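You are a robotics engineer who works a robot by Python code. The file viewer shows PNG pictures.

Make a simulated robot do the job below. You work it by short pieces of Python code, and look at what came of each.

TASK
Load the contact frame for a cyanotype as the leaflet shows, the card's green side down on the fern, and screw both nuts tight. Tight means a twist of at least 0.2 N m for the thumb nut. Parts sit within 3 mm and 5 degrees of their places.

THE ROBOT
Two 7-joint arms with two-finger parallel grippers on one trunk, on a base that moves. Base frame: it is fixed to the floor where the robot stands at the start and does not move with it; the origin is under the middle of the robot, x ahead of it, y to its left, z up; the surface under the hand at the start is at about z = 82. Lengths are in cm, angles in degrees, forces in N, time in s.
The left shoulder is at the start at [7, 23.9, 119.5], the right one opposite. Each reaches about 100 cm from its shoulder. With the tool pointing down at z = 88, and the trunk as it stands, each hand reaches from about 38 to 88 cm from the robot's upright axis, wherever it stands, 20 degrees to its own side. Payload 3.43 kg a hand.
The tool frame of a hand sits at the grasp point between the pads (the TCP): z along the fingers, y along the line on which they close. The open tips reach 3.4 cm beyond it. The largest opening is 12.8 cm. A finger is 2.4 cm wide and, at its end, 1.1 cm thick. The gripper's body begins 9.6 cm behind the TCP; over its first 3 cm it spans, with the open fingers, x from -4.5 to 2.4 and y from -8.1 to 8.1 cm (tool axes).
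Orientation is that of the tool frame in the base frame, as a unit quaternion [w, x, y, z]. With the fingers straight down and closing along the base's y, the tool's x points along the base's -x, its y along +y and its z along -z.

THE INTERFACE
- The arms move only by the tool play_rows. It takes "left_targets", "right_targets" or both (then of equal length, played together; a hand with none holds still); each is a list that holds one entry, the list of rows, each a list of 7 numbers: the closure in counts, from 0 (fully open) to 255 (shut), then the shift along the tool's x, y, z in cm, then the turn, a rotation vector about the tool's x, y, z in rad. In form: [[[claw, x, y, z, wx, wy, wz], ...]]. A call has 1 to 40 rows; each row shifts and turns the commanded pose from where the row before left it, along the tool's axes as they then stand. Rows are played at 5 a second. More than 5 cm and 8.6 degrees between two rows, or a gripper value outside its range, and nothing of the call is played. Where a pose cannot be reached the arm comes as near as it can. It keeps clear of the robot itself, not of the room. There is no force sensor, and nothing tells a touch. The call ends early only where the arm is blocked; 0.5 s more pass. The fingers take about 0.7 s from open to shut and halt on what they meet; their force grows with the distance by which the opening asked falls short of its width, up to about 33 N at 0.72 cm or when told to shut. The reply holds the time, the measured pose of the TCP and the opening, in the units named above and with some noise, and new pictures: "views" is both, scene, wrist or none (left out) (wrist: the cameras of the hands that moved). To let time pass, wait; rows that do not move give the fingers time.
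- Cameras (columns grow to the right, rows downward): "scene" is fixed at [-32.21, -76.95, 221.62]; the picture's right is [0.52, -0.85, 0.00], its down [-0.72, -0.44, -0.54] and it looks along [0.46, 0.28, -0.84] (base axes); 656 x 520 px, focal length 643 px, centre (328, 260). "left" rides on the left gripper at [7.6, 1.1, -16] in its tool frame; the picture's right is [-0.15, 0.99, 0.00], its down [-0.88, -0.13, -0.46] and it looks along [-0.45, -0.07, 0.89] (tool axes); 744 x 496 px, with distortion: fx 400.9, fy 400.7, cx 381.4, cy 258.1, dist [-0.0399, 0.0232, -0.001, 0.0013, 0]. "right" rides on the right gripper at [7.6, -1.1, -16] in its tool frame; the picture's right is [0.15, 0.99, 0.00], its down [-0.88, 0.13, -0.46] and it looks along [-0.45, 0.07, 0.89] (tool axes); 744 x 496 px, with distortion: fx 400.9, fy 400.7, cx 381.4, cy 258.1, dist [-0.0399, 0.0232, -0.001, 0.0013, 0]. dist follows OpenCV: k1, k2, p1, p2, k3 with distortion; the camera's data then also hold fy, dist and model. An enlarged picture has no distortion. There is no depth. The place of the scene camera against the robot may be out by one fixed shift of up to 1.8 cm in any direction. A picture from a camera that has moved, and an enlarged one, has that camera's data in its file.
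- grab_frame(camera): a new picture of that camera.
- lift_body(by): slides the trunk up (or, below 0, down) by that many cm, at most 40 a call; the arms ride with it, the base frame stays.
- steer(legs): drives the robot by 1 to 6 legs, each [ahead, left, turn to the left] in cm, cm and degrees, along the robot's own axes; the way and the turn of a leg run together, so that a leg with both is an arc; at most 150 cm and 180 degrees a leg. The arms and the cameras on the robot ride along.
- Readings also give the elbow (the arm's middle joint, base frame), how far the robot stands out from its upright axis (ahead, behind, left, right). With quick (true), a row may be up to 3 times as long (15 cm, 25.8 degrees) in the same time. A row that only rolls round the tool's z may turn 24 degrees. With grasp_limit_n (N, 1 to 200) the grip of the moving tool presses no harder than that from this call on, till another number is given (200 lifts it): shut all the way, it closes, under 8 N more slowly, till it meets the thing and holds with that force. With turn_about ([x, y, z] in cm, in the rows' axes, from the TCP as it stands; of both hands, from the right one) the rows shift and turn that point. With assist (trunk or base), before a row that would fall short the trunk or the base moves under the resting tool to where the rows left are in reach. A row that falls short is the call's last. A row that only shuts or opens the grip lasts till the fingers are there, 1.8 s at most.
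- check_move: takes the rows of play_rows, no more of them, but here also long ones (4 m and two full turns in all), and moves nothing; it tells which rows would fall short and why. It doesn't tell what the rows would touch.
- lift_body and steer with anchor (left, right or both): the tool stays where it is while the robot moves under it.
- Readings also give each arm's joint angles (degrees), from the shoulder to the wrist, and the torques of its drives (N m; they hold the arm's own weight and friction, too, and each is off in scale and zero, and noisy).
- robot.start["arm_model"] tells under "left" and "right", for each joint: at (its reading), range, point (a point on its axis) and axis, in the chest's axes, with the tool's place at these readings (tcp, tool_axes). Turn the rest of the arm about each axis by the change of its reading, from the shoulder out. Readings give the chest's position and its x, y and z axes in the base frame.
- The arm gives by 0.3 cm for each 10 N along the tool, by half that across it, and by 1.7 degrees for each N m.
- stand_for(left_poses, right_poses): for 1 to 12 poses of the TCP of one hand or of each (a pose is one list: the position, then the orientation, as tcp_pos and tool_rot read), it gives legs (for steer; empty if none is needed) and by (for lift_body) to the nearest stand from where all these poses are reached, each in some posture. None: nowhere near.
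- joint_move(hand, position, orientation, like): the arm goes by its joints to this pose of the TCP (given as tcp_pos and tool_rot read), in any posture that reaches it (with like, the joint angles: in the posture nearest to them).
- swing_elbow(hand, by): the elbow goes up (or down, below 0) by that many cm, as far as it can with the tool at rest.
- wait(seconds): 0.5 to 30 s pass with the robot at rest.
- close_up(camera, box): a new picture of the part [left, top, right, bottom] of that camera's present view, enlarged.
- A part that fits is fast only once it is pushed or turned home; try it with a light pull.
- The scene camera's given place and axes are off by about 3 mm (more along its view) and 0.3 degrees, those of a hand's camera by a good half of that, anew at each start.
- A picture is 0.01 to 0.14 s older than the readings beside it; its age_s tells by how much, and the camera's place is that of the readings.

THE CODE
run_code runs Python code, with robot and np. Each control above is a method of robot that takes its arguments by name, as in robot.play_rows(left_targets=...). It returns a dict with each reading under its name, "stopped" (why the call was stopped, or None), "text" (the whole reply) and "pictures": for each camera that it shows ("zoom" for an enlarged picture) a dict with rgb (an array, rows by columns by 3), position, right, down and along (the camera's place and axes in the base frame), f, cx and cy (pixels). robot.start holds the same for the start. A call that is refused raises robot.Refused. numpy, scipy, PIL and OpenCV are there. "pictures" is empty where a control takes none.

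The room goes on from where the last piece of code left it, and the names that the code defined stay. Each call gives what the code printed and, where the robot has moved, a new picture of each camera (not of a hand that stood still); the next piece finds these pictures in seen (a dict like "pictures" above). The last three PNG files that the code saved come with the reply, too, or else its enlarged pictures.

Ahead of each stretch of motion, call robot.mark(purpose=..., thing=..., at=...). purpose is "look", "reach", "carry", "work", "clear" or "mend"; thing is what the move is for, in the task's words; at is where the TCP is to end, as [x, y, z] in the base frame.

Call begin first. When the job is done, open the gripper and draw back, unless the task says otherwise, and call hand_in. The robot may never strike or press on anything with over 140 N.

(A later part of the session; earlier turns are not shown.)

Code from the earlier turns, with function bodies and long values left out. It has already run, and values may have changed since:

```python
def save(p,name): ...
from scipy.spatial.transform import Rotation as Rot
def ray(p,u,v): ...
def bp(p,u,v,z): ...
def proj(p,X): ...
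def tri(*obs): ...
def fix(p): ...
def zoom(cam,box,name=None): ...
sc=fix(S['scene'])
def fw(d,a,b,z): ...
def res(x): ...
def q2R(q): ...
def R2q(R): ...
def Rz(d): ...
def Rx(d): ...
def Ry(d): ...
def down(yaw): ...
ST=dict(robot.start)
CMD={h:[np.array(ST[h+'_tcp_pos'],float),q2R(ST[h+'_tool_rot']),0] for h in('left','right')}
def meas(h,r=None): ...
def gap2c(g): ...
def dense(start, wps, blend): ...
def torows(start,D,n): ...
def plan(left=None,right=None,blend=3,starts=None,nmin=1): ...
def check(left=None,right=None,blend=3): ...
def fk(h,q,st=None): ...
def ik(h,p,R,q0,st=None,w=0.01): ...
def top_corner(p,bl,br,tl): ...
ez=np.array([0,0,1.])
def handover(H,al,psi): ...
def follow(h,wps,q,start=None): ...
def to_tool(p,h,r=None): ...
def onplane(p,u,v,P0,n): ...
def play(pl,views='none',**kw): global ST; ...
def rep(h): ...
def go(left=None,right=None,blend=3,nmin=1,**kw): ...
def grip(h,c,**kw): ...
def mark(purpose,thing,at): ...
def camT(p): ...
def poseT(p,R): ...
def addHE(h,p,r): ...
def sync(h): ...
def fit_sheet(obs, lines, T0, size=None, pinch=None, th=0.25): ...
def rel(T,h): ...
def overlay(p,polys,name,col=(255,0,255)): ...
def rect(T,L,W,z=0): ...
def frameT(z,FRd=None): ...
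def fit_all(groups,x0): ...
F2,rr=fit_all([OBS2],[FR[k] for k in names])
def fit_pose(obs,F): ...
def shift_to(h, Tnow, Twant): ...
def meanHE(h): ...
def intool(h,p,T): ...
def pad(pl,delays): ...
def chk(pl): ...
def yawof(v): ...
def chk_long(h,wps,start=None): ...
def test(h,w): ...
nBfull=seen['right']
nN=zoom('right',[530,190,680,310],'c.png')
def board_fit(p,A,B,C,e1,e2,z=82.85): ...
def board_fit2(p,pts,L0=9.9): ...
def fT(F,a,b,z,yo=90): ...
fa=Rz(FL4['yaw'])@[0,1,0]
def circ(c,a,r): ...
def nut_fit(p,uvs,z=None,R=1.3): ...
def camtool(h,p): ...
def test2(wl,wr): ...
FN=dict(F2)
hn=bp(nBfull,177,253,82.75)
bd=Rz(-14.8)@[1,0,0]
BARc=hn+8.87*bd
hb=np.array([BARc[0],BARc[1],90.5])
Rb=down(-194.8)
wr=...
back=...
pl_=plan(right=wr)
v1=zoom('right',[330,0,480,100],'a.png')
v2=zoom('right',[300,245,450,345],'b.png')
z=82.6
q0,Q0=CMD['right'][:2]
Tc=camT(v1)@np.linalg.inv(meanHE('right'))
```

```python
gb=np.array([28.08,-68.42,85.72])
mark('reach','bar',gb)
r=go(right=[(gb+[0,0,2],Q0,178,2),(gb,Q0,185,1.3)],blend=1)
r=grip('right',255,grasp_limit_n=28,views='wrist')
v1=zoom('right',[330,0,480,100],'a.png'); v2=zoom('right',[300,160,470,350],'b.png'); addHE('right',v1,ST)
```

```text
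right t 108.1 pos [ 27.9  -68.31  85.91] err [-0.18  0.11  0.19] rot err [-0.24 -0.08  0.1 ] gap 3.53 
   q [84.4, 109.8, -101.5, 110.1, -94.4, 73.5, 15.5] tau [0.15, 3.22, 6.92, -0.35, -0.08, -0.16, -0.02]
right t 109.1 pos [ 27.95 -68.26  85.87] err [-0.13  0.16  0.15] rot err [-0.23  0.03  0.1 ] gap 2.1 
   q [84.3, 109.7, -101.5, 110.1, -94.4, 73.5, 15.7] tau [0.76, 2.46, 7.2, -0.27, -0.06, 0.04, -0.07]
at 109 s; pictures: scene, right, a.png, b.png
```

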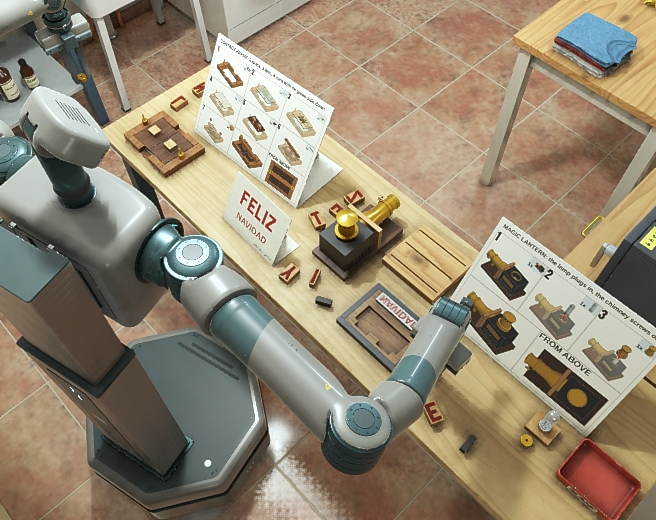

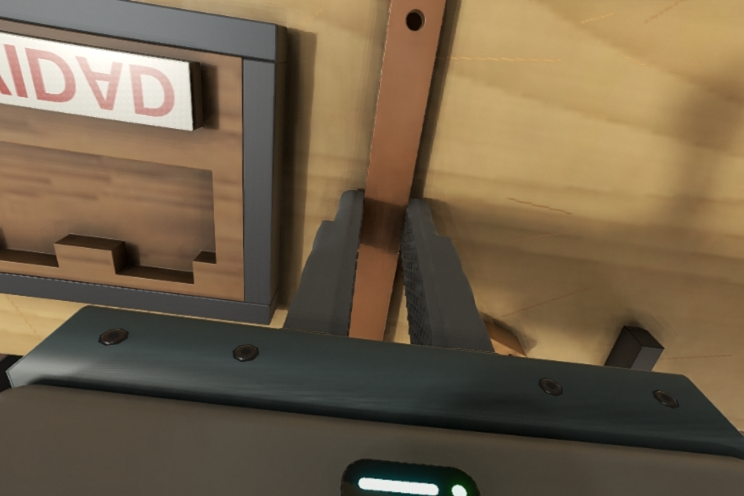

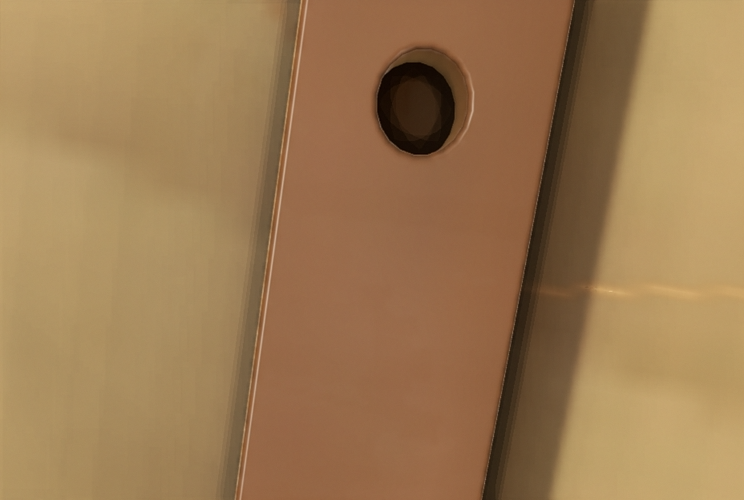

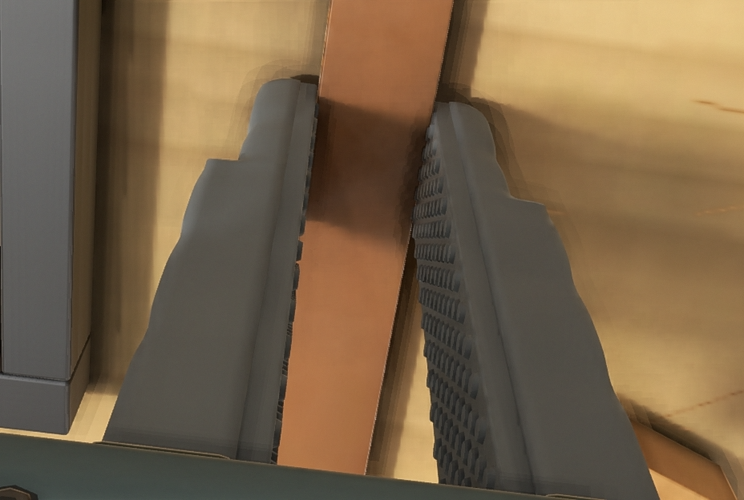

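```python
z=82.8;a=bp(v1,425,101,z);e1,e2=bp(v1,574,0,z),bp(v2,366,474,z);u=(e1-e2)/np.linalg.norm(e1-e2);print(a,yawof(u),np.cross(a-e2,u)[2])
Tbar=poseT(a-8.92*u,np.array([u,np.cross(-ez,u),-ez]).T); AB=intool('right',v1,Tbar); BRC=np.linalg.inv(camT(v1))@Tbar
sync('right'); q0,Q0=CMD['right'][:2]
FN.update(x=50.7,y=29.1,yaw=-15.45,z0=82.2)
Th=fT(FN,0,0,7.9,yo=-90)@np.linalg.inv(AB); ph,Rh=Th[:3,3],Th[:3,:3]; print(ph)
wr=[(q0+[0,0,3],Q0,255,2),(q0+[0,0,11],Q0,255),(np.array([30,-60,105.]),down(-175),255),(np.array([33,-40,112.]),down(-140),255),(np.array([40,0,107.]),down(-110),255),(ph+[-0.5,-1.5,5],Rh,255),(ph,Rh,255,2)]
pl_=plan(right=wr)
if chk(pl_):
    mark('carry','bar',ph)
    r=play(pl_,views='wrist'); print(ST['right_elbow'])
    v1=zoom('right',[280,0,560,187],'a.png'); v2=zoom('right',[240,140,540,350],'b.png'); m3=zoom('scene',[115,85,215,190],'c.png'); addHE('right',v1,ST)
```

```text
[ 36.67 -70.63  82.8 ] -14.634871410665303 -1.0798798453425946
in tool [ 0.17 -0.    3.18] [ 0.35  0.11 -0.13]
[50.64 28.95 93.28]
32 every row is in reach
right t 117.0 pos [50.79 28.89 93.21] err [ 0.15 -0.06 -0.07] rot err [-0.26 -0.04  0.05] gap 2.1 
   q [88.0, -22.3, -91.8, 65.1, -91.8, 88.6, 13.0] tau [25.66, -0.98, 6.61, -0.37, 0.17, 0.01, -0.1]
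[45.48, -4.6, 118.12]
at 117 s; pictures: scene, right, a.png, b.png, c.png
```

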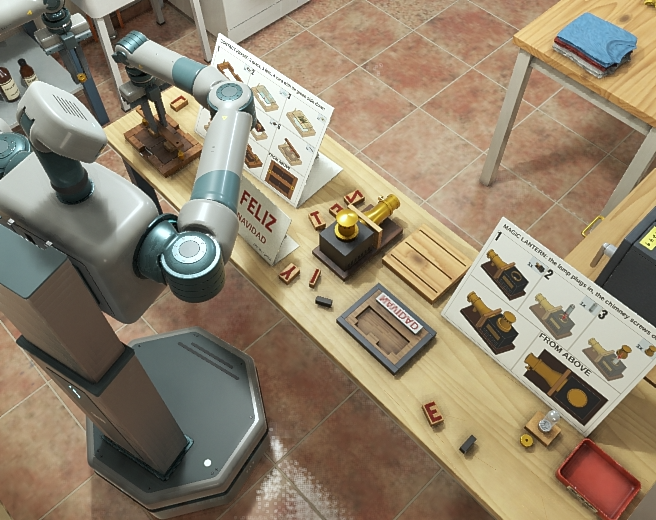

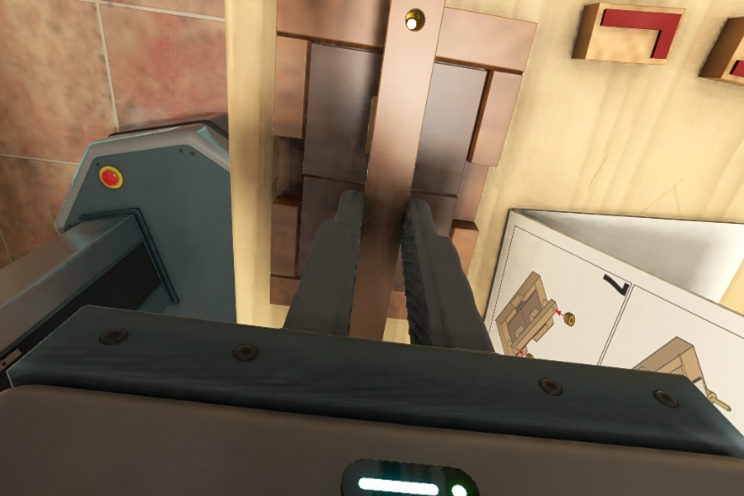

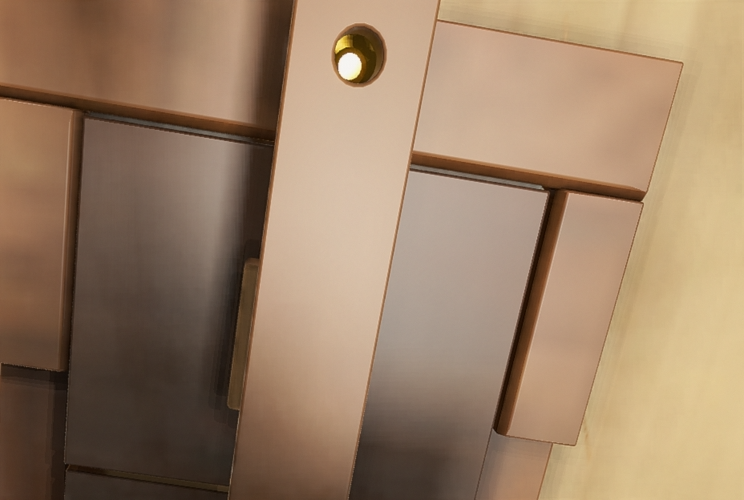

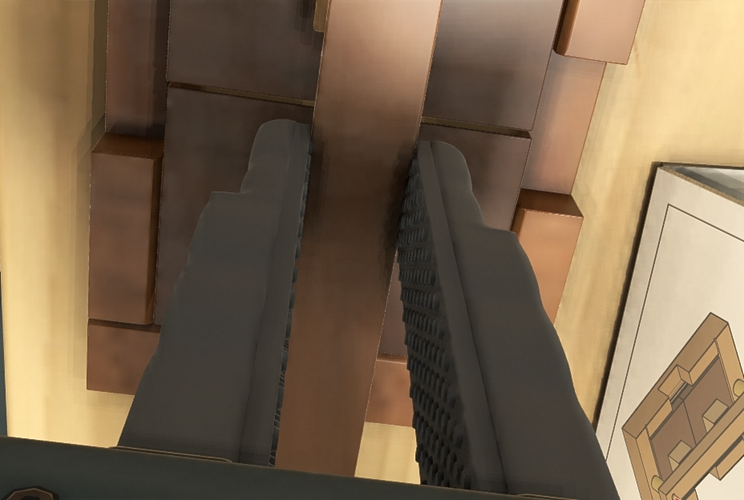

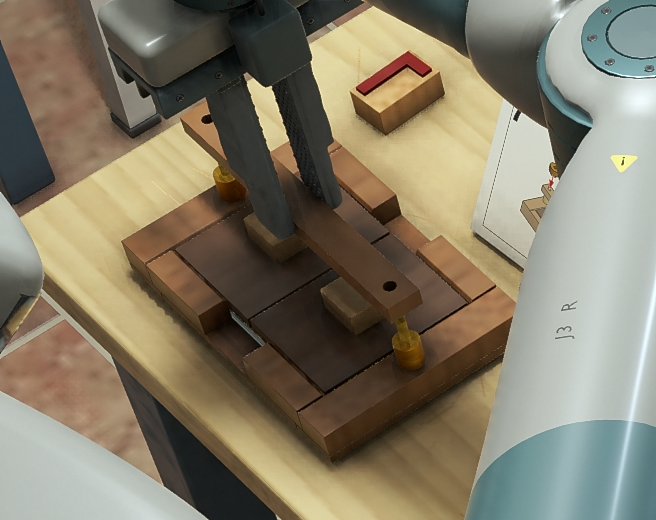

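```python
OBS12=[(v1,683,62,'La,Lb,h'),(v1,644,202,'Pa,Lb,h'),(v1,576,445,'N,Lb,h'),(v1,350,67,'Sa,0,hs'),(v2,91,151,'-N,-Lb,h'),(v2,583,217,'-N,Lb,h'),(v2,88,320,'-Pa,-Lb,h'),(v2,87,389,'-La,-Lb,h')]
FR6=fit_pose(OBS12,F2)
Tb=camT(v1)@BRC; Ti=np.linalg.inv(fT(FR6,0,0,0,yo=-90)); D=Ti@Tb; print('in frame',D[:3,3],np.degrees(Rot.from_matrix(D[:3,:3]).as_rotvec()))
hs_=[Tb[:3,:3]@[s*8.92,0,0]+Tb[:3,3] for s in(1,-1)]; print(proj(v1,hs_[0]),[(Ti@np.r_[h,1])[:3] for h in hs_])
print('stud tip',(Ti@np.r_[bp(v1,350,67,FR6['z0']+F2['hs']),1])[:3])
print('edge',[(np.linalg.inv(Tb)@np.r_[bp(*o,Tb[2,3]),1])[:3] for o in[(v1,439,0),(v2,355,476)]])
s3=zoom('scene',[160,130,200,165],'a.png'); s4=zoom('scene',[128,95,168,130],'b.png'); l3=zoom('left',[440,250,600,350],'c.png')
```

```text
pose [ 50.75  29.13 -15.48  82.06] res mm [-0.   0.2 -0.  -0.2 -0.5  0.9 -0.  -0.4  0.2 -0.4  0.3 -0.5  0.1 -0.1 -0.1  0.5]
in frame [ 0.02  0.02 -7.92] [-0.16 -0.16 -0.02]
[[360.56  55.6 ]] [array([ 8.94,  0.01, -7.89]), array([-8.9 ,  0.02, -7.95])]
stud tip [ 8.89  0.01 -5.91]
edge [array([ 9.81,  1.05, -0.02]), array([-7.76,  1.09,  0.02])]
at 117 s; pictures: a.png, b.png, c.png
```

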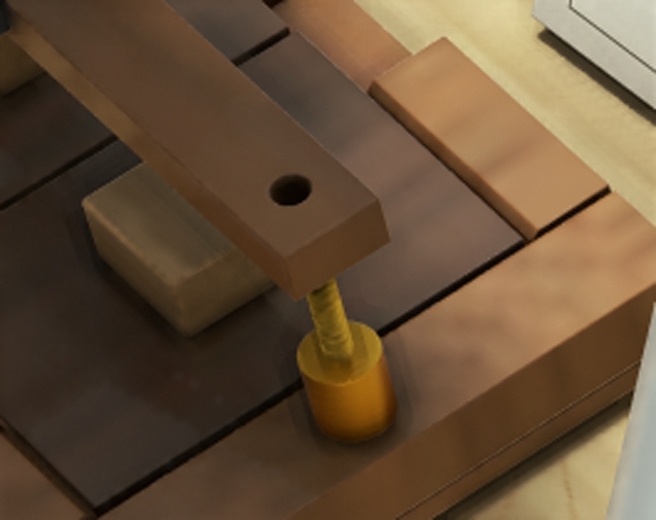

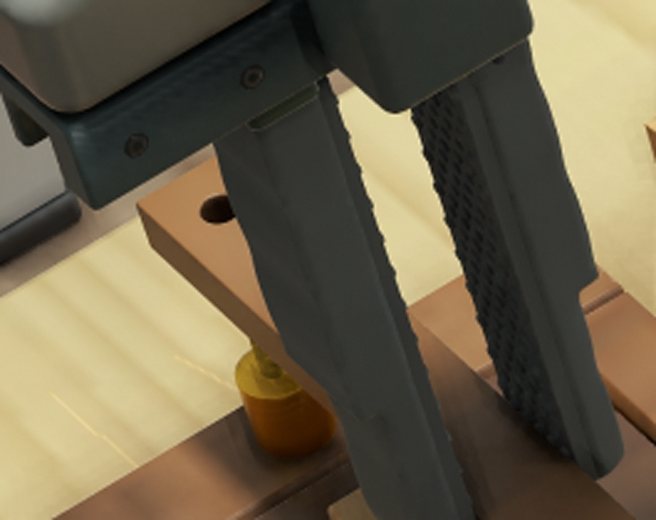

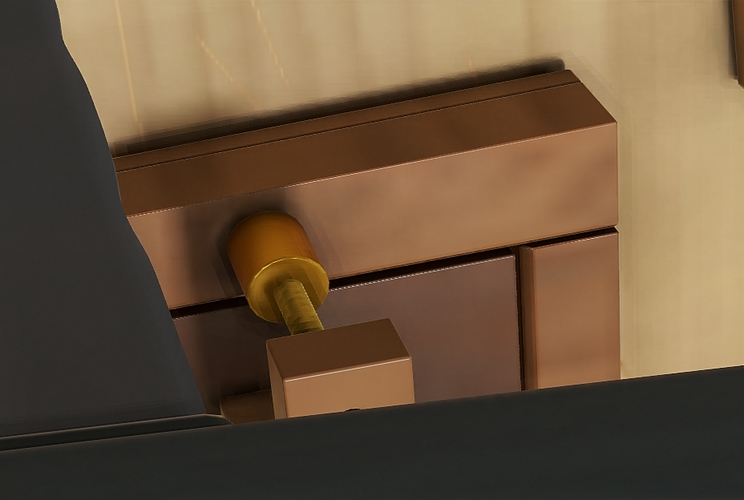

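```python
sync('right'); q0,Q0=CMD['right'][:2]
mark('carry','bar',q0-[0,0,3.15])
r=go(right=[(q0-[0,0,1.5]-0.03*fa,Q0,255,0.35)],views='wrist')
v1=zoom('right',[350,0,480,87],'a.png'); s3=zoom('scene',[160,130,200,165],'b.png'); l3=zoom('left',[440,250,600,350],'c.png')
```

```text
right t 118.3 pos [50.78 28.95 91.69] err [-0.    0.09 -0.02] rot err [-0.26 -0.04  0.05] gap 2.1 
   q [86.9, -22.3, -92.8, 64.8, -92.6, 87.6, 12.7] tau [25.23, -1.19, 6.37, -0.58, -0.08, -0.06, -0.03]
at 118 s; pictures: scene, right, a.png, b.png, c.png
```

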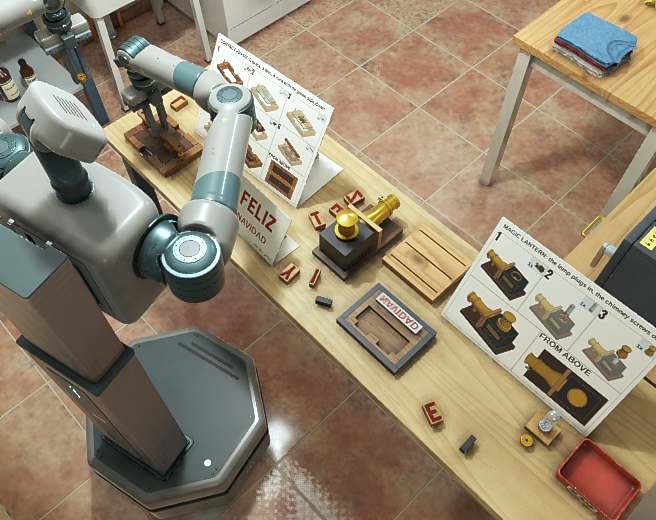

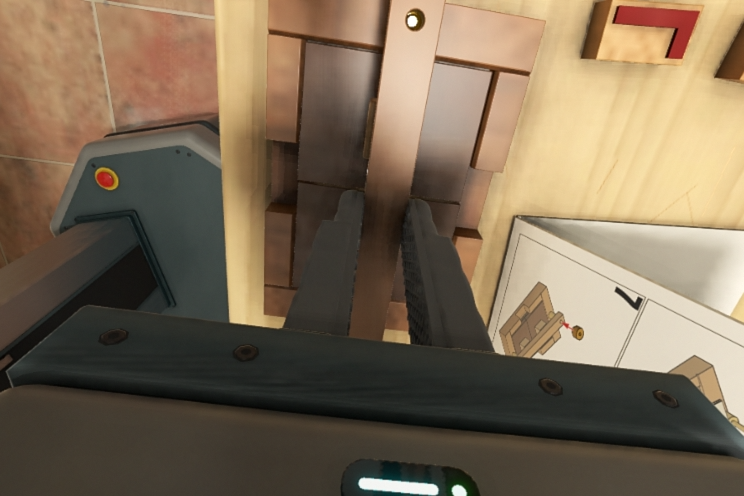

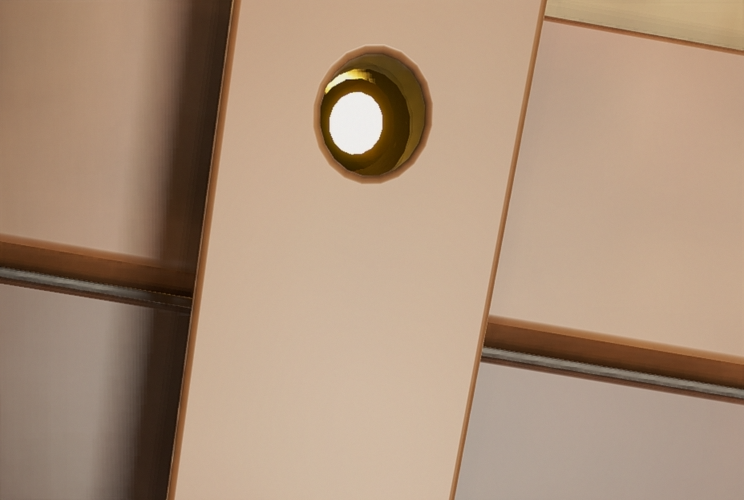

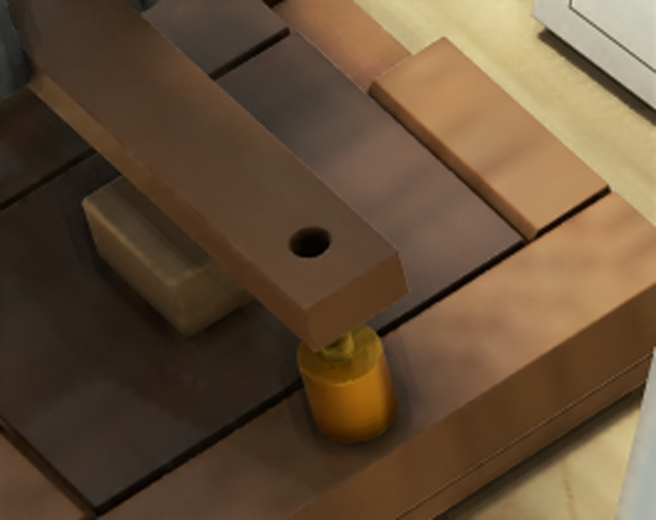

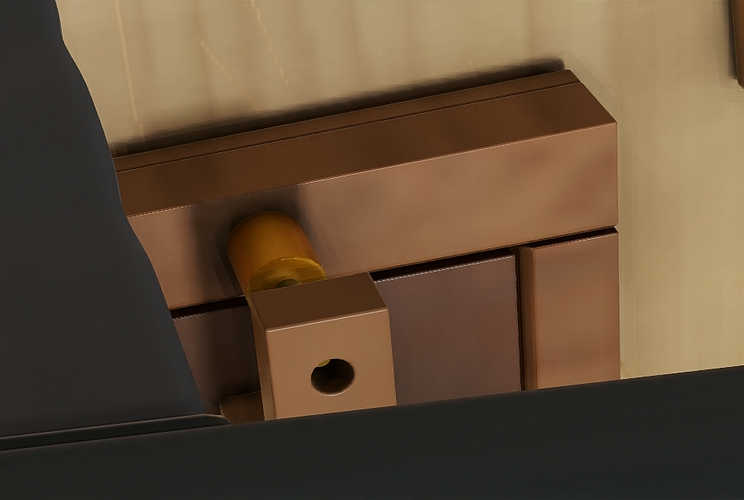

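```python
q0,Q0=CMD['right'][:2]
r=go(right=[(q0-[0,0,1.65],Q0,255,0.5)],views='wrist')
s3=zoom('scene',[160,130,200,165],'b.png'); l3=zoom('left',[440,250,600,350],'c.png')
```

```text
right t 119.5 pos [50.84 28.72 90.08] err [ 0.06 -0.14  0.02] rot err [ 0.06 -0.09  0.15] gap 2.1 
   q [85.5, -22.0, -93.9, 65.0, -93.5, 86.2, 12.7] tau [24.53, -0.28, 5.56, -1.08, -0.3, 0.61, -0.15]
at 120 s; pictures: scene, right, b.png, c.png
```

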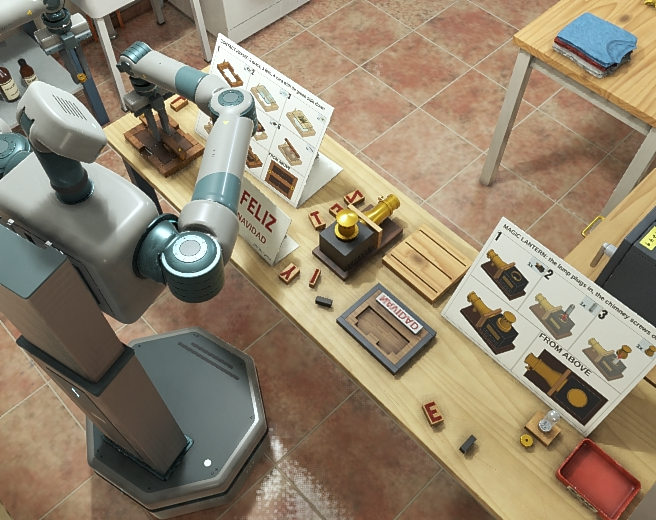

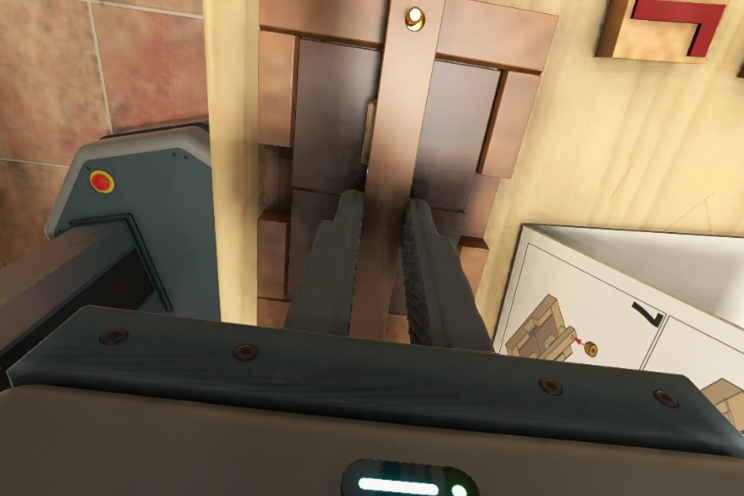

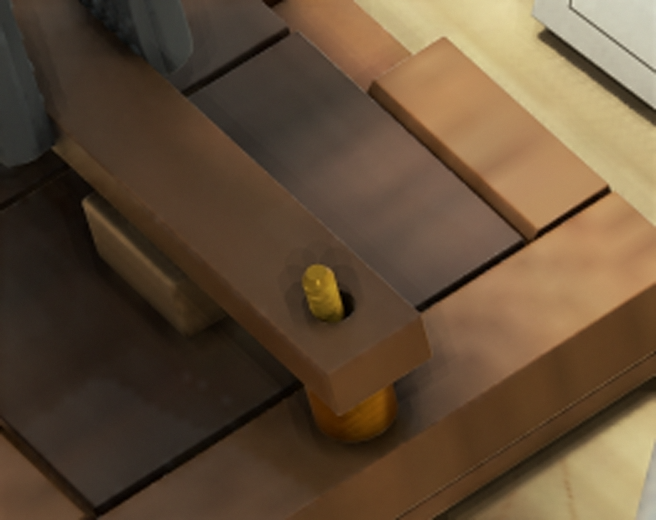

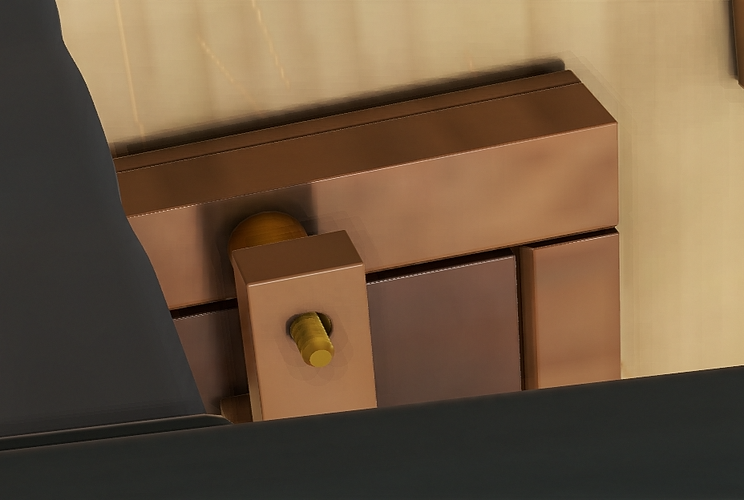

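```python
mark('clear','bar',CMD['right'][0])
r=grip('right',round(gap2c(3.6)),views='wrist')
print('bulb',tri((nBfull,683,183),(sc,549,415)),'block',[bp(nN,*uv,84.0) for uv in[(290,107),(693,240)]],bp(nN,237,62,81.85))
sync('right');sync('left'); q0,Q0=CMD['right'][:2]; p0,R0=CMD['left'][:2]
N1=np.array([24.35,-93.18,83.0]); Rn1=down(-204.3); hn1=N1+[-0.3,0,6.3]
wr=[(q0+[0,0,2.5],Q0,None,2),(q0+[-0.5,-1.5,7],Q0),(np.array([40,0,106.]),down(-110),175),(np.array([33,-40,110.]),down(-150),175),(np.array([28,-65,103.]),down(-185),175),(hn1+[-1,2,9],Rn1,175),(hn1,Rn1,175,2.5)]
FN.update(x=50.9,y=29.03,yaw=-15.45,z0=82.2)
SLs=fw(FN,8.92,0,5.91); Rs=down(272); ps_=SLs+[0,0,3.6+3.9]-Rs@[-0.12,-0.12,0]
wl=[(ps_+[0,2,3],Rs,255,3),(ps_,Rs,255,2)]
pl_=pad({**plan(right=wr),**plan(left=wl)},{'left':12})
ok=chk(pl_)
Q,e,_=follow('left',wl,ST['left_joint angles']);print(Q[-1])
```

```text
right t 120.2 pos [50.82 28.6  89.79] err [ 0.04 -0.26 -0.27] rot err [ 0.06 -0.09  0.15] gap 3.57 
   q [85.4, -21.8, -93.9, 65.2, -93.5, 86.2, 12.8] tau [25.68, -2.8, 6.51, -0.25, 0.18, 0.0, -0.11]
bulb (array([ 28.76, -93.82,  91.84]), [0.76, 0.76]) block [array([ 27.51, -91.16,  84.  ]), array([ 26.07, -96.7 ,  84.  ])] [ 27.34 -91.5   81.85]
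37 every row is in reach
[ 87.94  63.31 -87.69 113.09 -90.84  90.97 141.77]
at 120 s; pictures: scene, right
```

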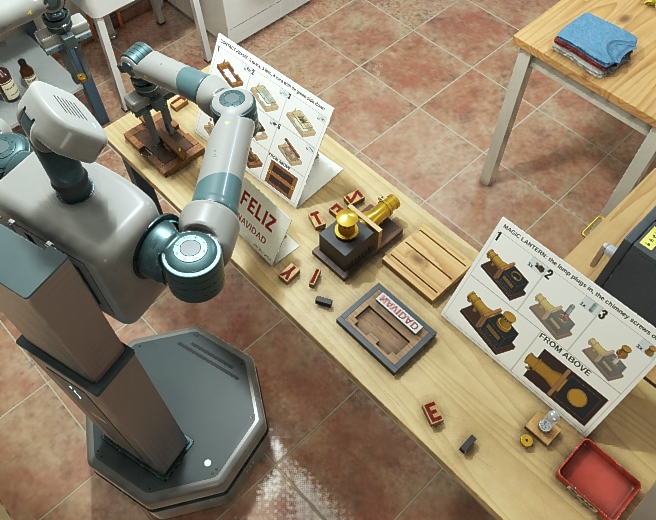

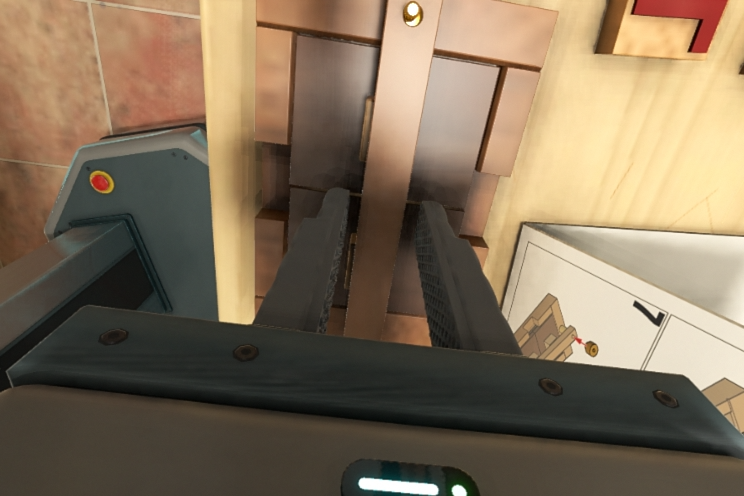

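```python
Rs=down(293); ps_=SLs+[0,0,3.6+3.9]-Rs@[-0.12,-0.12,0]
wl=[(ps_+[0,2,3],Rs,255,3),(ps_,Rs,255,2)]
pl_=pad({**plan(right=wr),**plan(left=wl)},{'left':12})
if chk(pl_):
    mark('reach','thumb nut',N1+[0,0,2.8])
    r=play(pl_,views='wrist'); print(ST['right_elbow'])
    u1=zoom('left',[300,130,460,270],'a.png'); u2=zoom('right',[310,130,470,270],'b.png'); u3=zoom('left',[200,110,560,350],'c.png'); addHE('left',u1,ST); addHE('right',u2,ST)
```

```text
37 every row is in reach
right t 128.8 pos [ 23.81 -92.96  89.71] err [-0.24  0.22  0.41] rot err [-0.14 -0.09  0.06] gap 3.96 
   q [83.3, 100.0, -96.6, 55.0, -81.3, 79.4, -21.6] tau [2.03, 4.96, 5.44, -1.69, 0.19, -0.13, -0.03]
left t 128.8 pos [53.6  38.29 95.64] err [0.26 0.5  0.03] rot err [-0.1   0.06 -0.16] gap 2.36 
   q [89.0, 64.5, -87.7, 112.6, -89.8, 91.2, 161.0] tau [18.22, 1.03, 5.59, 1.66, -0.26, -0.08, 0.22]
[2.78, -66.87, 118.98]
at 129 s; pictures: scene, right, left, a.png, b.png, c.png
```

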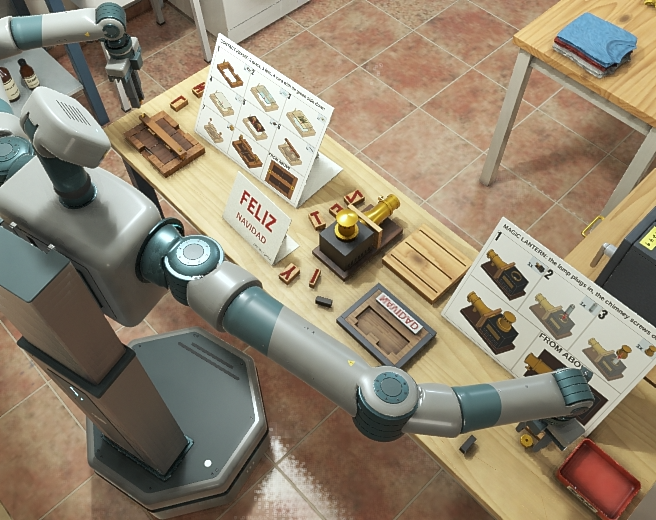

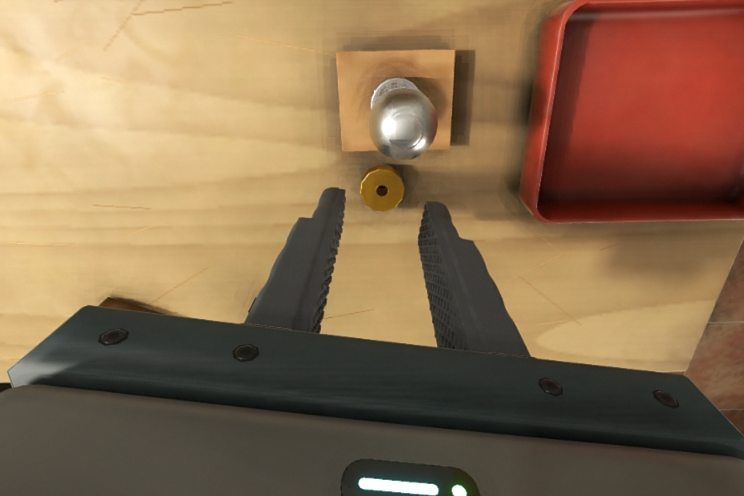

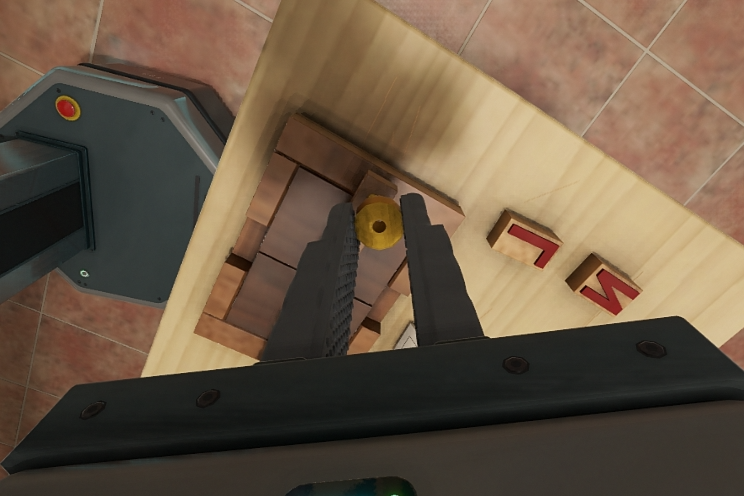

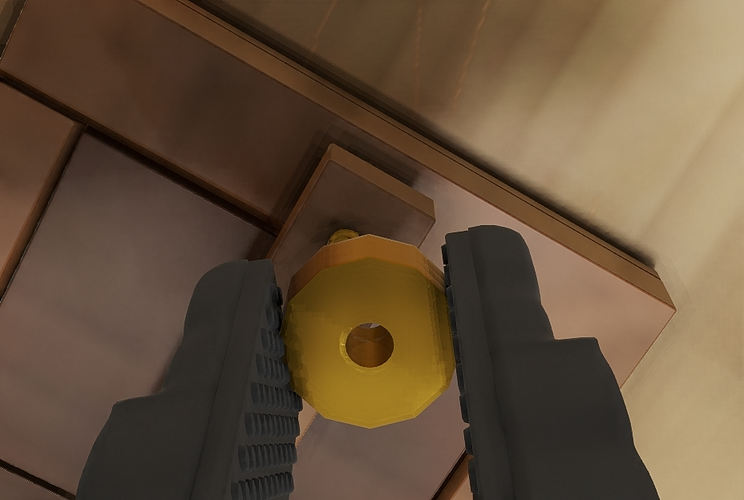

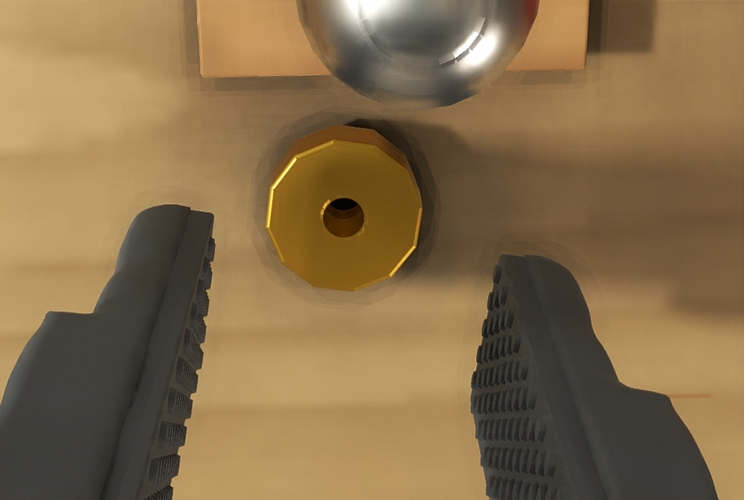

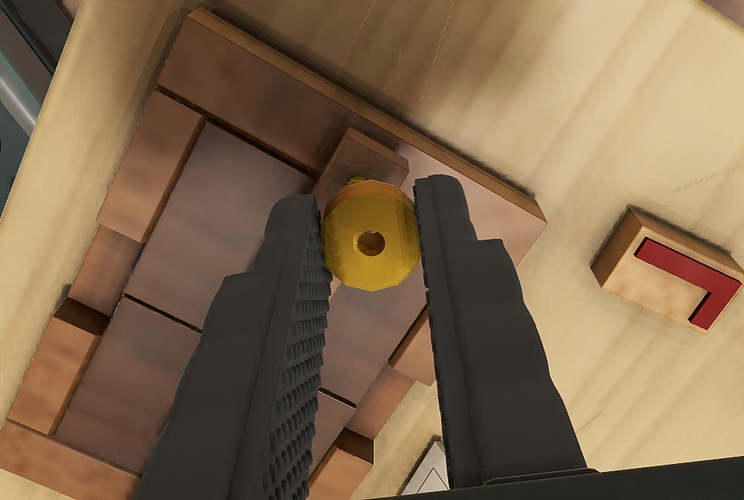

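```python
vs=[(333,141),(374,146),(407,171),(422,208),(416,247),(391,277),(354,290),(314,285),(283,263),(267,225),(272,186),(297,155)]
nut_fit(u2,vs); c,ph_=nut_fit(u2,vs,z=83.0); sync('right'); q0,Q0=CMD['right'][:2]
A=intool('right',u2,poseT(c,Q0))
tu=camtool('right',u2); pc=[onplane(tu,*uv,[0,0,3.55],ez) for uv in[(213,214),(501,255)]]; print(pc)
ORt=np.array([(pc[0][0]+pc[1][0])/2-1.2,(pc[0][1]+pc[1][1])/2,0]); print(ORt)
dy=((ph_+15-yawof(Q0[:,1])+15)%30)-15; print('dyaw',dy)
d=A[:3,3]-ORt-[0,0,2.8]; gn=q0+Q0@d; print(d,gn)
mark('reach','thumb nut',gn)
r=go(right=[(gn+[0,0,2],Rz(dy)@Q0,178,1.5),(gn,Rz(dy)@Q0,182,1.0)],blend=0.7,views='wrist')
u2=zoom('right',[305,160,465,280],'b.png'); addHE('right',u2,ST)
```

```text
nut [ 24.14 -93.08  82.87] R 1.3 vertex dir 21.3 rms 0.76
nut [ 24.18 -93.09  83.  ] R 1.293 vertex dir 21.3 rms 0.76
in tool [ 0.48 -0.13  6.87] [ 0.11 -0.22  0.11]
[array([ 1.29, -2.13,  3.55]), array([1.29, 2.01, 3.55])]
[ 0.09 -0.06  0.  ]
dyaw 0.5689441262114201
[ 0.39 -0.07  4.07] [ 24.19 -93.06  85.64]
right t 130.1 pos [ 24.21 -93.01  85.65] err [0.02 0.05 0.01] rot err [-0.    0.   -0.39] gap 3.68 
   q [79.8, 97.3, -104.3, 52.3, -73.4, 71.6, -23.8] tau [2.42, 6.51, 4.77, -2.6, 0.15, -0.15, -0.05]
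at 130 s; pictures: scene, right, b.png
```

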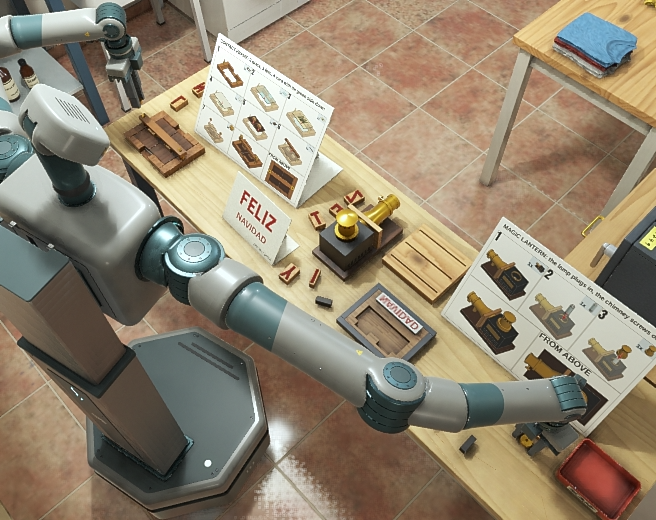

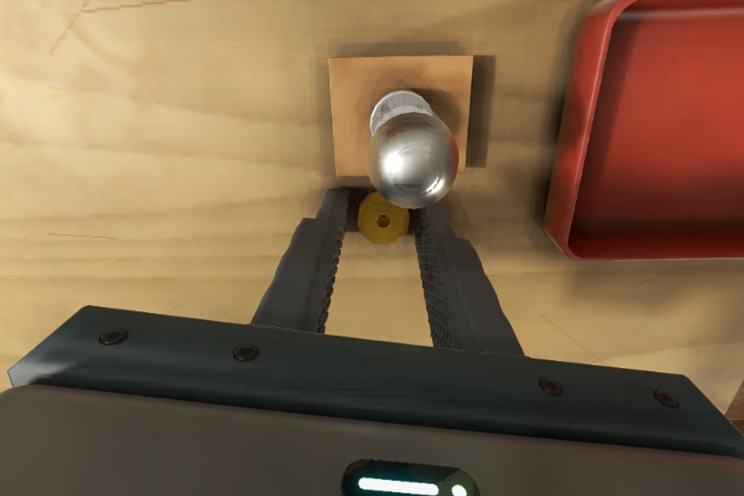

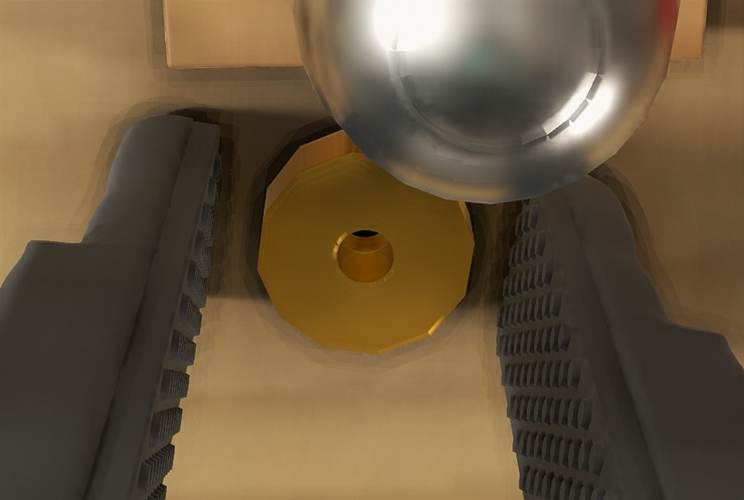

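```python
vs=[(473,244),(465,293),(429,335),(379,352),(325,346),(281,314),(258,266),(265,214),(300,172),(351,153)]
c,ph_=nut_fit(u2,vs); A=intool('right',u2,poseT(c,Q0)); print(onplane(camtool('right',u2),365,256,[0,0,2.75],ez))
mark('reach','thumb nut',CMD['right'][0])
r=grip('right',255,grasp_limit_n=20,views='wrist')
u2=zoom('right',[305,160,465,280],'b.png')
sync('right'); q0,Q0=CMD['right'][:2]
SRs=fw(FN,-8.92,0,5.91); Rs1=down(68); pr_=SRs+[0,0,4.2+3.9]-Rs1@ORt
wr=[(q0+[-0.2,0,3],Q0,255,2),(q0+[-2,2,13],Q0,255),(np.array([28,-65,104.]),down(-150),255),(np.array([33,-40,110.]),down(-90),255),(np.array([38,-12,107.]),down(-20),255),(pr_+[-3,-6,6],down(45),255),(pr_,Rs1,255,2.5)]
Q,e,_=follow('right',wr,ST['right_joint angles']);print(Q[::4].round(0),e)
test('right',wr)
```

```text
nut [ 24.33 -93.03  82.85] R 1.3 vertex dir 21.3 rms 0.86
in tool [ 0.23 -0.04  2.71] [-0.02 -0.06  0.2 ]
[ 0.2  -0.04  2.75]
right t 131.0 pos [ 24.22 -93.02  85.63] err [ 0.03  0.04 -0.01] rot err [ 0.14  0.09 -0.39] gap 2.39 
   q [79.8, 97.2, -104.3, 51.9, -73.2, 71.8, -24.0] tau [2.54, 6.35, 5.15, -2.66, 0.2, 0.02, -0.1]
[[  80.   97. -102.   51.  -75.   74.  -24.]
 [  82.  106.  -81.   68.  -88.   92.  -18.]
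 [  83.  112.  -77.  100.  -86.   96.  -22.]
 [  85.  109.  -71.  121.  -81.  101.  -26.]
 [  88.   97.  -65.  134.  -73.  107.  -29.]
 [  92.   77.  -62.  141.  -65.  108.  -30.]
 [ 104.   57.  -79.  142.  -66.   98.  -40.]
 [ 102.   36.  -81.  138.  -72.   93.  -55.]
 [  98.   18.  -83.  124.  -78.   94.  -80.]
 [  95.    2.  -85.  106.  -83.   94. -113.]
 [  92.   -6.  -87.   93.  -88.   92. -138.]] 0.7243280933543863
44 every row is in reach
at 131 s; pictures: scene, right, b.png
```

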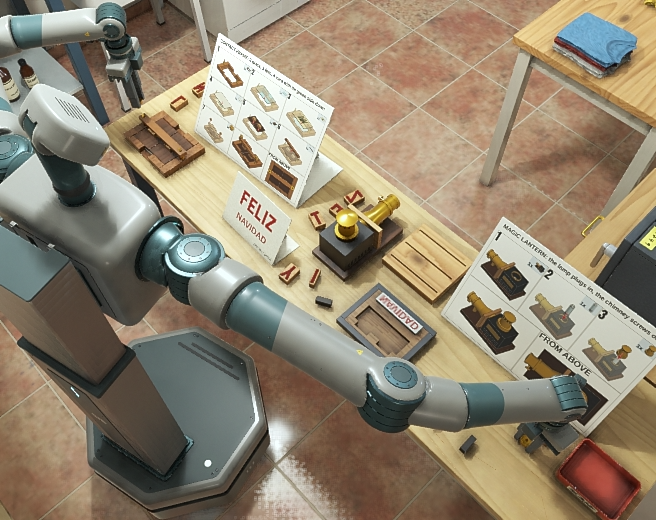

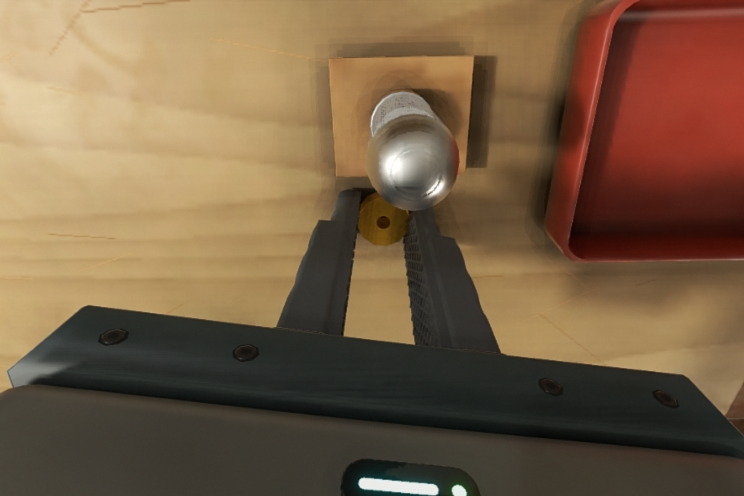

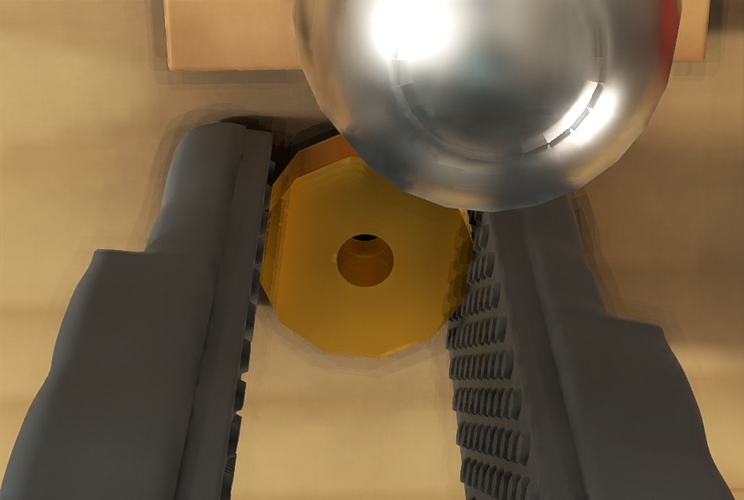

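```python
NR=onplane(camtool('right',u2),365,260,[0,0,2.73],ez); print(NR)
Rs1=down(74.5); pr_=SRs+[0,0,4.2+3.9]-Rs1@ORt
wr[-1]=(pr_,Rs1,255,2.5); wr[-2]=(pr_+[-3,-6,6],down(55),255)
if test('right',wr):
    mark('carry','thumb nut',pr_)
    r=go(right=wr,views='wrist'); print(ST['right_elbow']); rep('left')
    u1=zoom('left',[300,130,460,270],'a.png'); u2=zoom('right',[200,20,560,350],'b.png'); u3=zoom('left',[180,90,560,360],'c.png'); addHE('left',u1,ST); addHE('right',u2,ST)
```

```text
[ 0.16 -0.03  2.73]
44 every row is in reach
right t 141.2 pos [48.82 20.53 96.1 ] err [ 0.33 -0.01 -0.11] rot err [-0.34 -0.12 -0.28] gap 2.39 
   q [87.6, -9.8, -87.2, 86.6, -93.0, 93.3, -157.9] tau [25.96, -0.67, 7.04, -0.22, -0.01, -0.09, -0.11]
[48.55, -13.67, 118.16]
left t 141.2 pos [53.69 38.29 95.65] err [0.35 0.5  0.04] rot err [-0.19  0.13 -0.16] gap 2.36 
   q [88.0, 64.5, -87.8, 113.1, -90.7, 90.5, 161.5] tau [18.81, 1.43, 5.18, 1.79, -0.1, -0.14, 0.21]
at 141 s; pictures: scene, right, a.png, b.png, c.png
```

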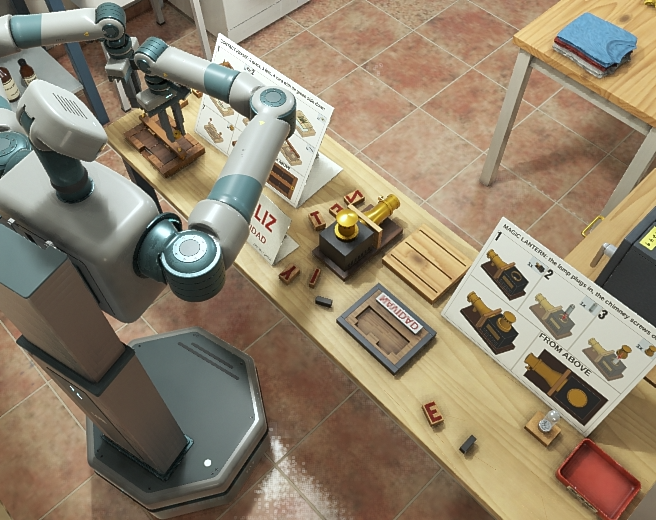

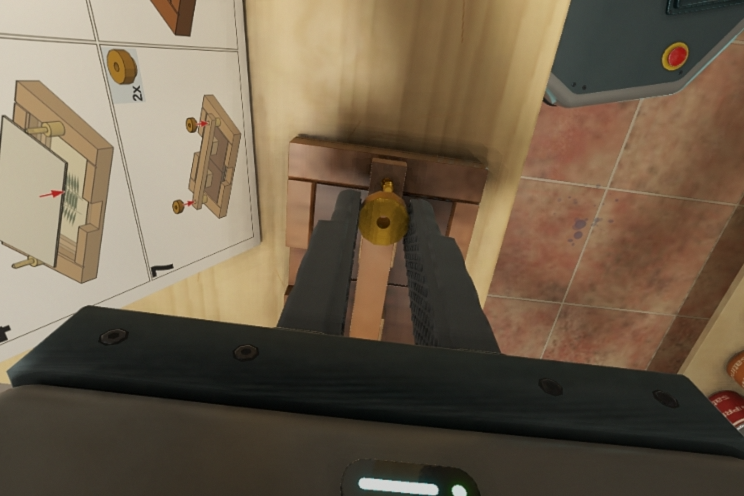

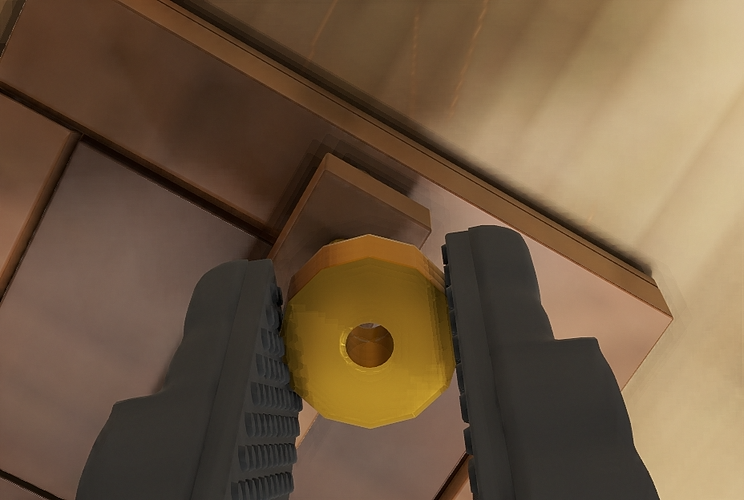

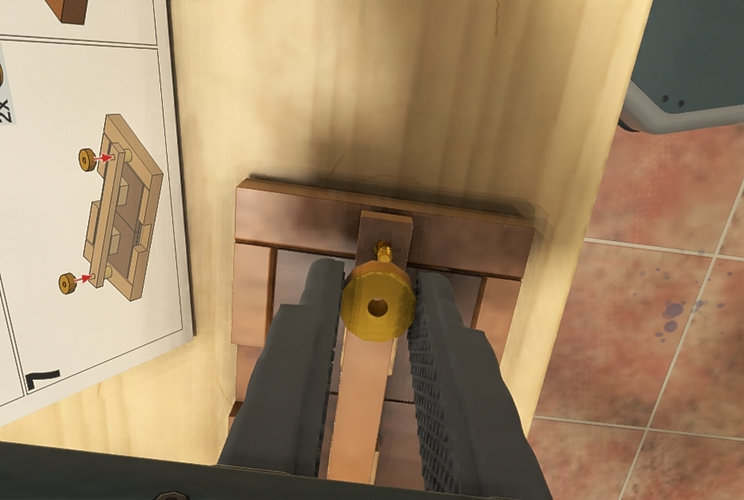

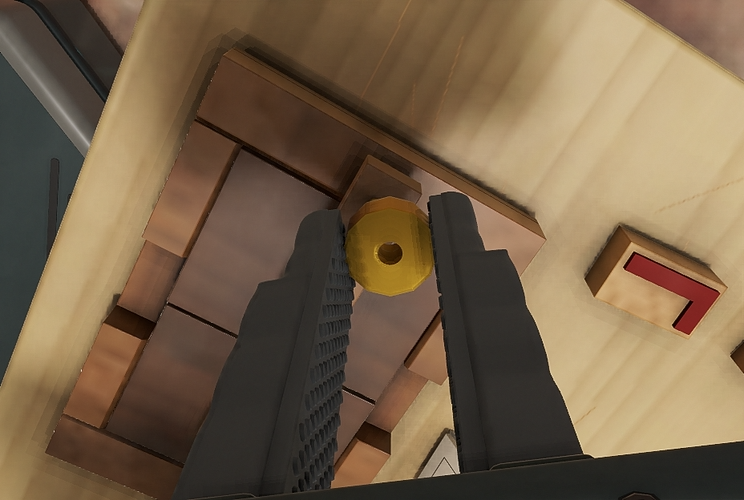

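```python
NL=np.array([-0.11,-0.11,2.68])
def nut_world(h,p,N): T=camT(p)@np.linalg.inv(meanHE(h)); return T[:3,:3]@N+T[:3,3]
def nut_from_pix(h,p,u,v,zt):
    N=onplane(camtool(h,p),u,v,[0,0,zt],ez); return N,nut_world(h,p,N)
def inframe(F,X): 
    d=X-fw(F,0,0,0); return np.array([d@(Rz(F['yaw'])@[0,1,0]),d@(Rz(F['yaw'])@[1,0,0]),d[2]])
FLa=fit_pose([(u3,223,55,'La,-Lb,h'),(u1,673,320,'La,Lb,h'),(u3,196,120,'Pa,-Lb,h'),(u3,143,237,'N,-Lb,h'),(u3,104,321,'-N,-Lb,h'),(u3,61,414,'-Pa,-Lb,h'),(u3,45,453,'-La,-Lb,h'),(u3,441,384,'N,Lb,h'),(u3,389,454,'-N,Lb,h')],F2)
N,X=nut_from_pix('left',u1,370,345,2.68); print(N,inframe(FLa,X))
print('bar end',[inframe(FLa,bp(u1,*uv,FLa['z0']+4.77)) for uv in[(325,168),(431,231)]])
u4=zoom('right',[330,140,450,250],'a.png'); u5=zoom('right',[270,120,510,300],'b.png')
```

```text
pose [ 50.7   28.82 -15.66  82.24] res mm [ 0.4  0.  -0.1 -0.3 -0.3 -0.4 -0.7  0.5  0.  -0.   0.8 -0.5 -0.2 -0.2 -0.6  1.1  0.8  0. ]
[-0.1  -0.13  2.68] [ 9.74  0.16 10.74]
bar end [array([10.06, -0.99,  4.77]), array([10.01,  1.22,  4.77])]
at 141 s; pictures: a.png, b.png
```

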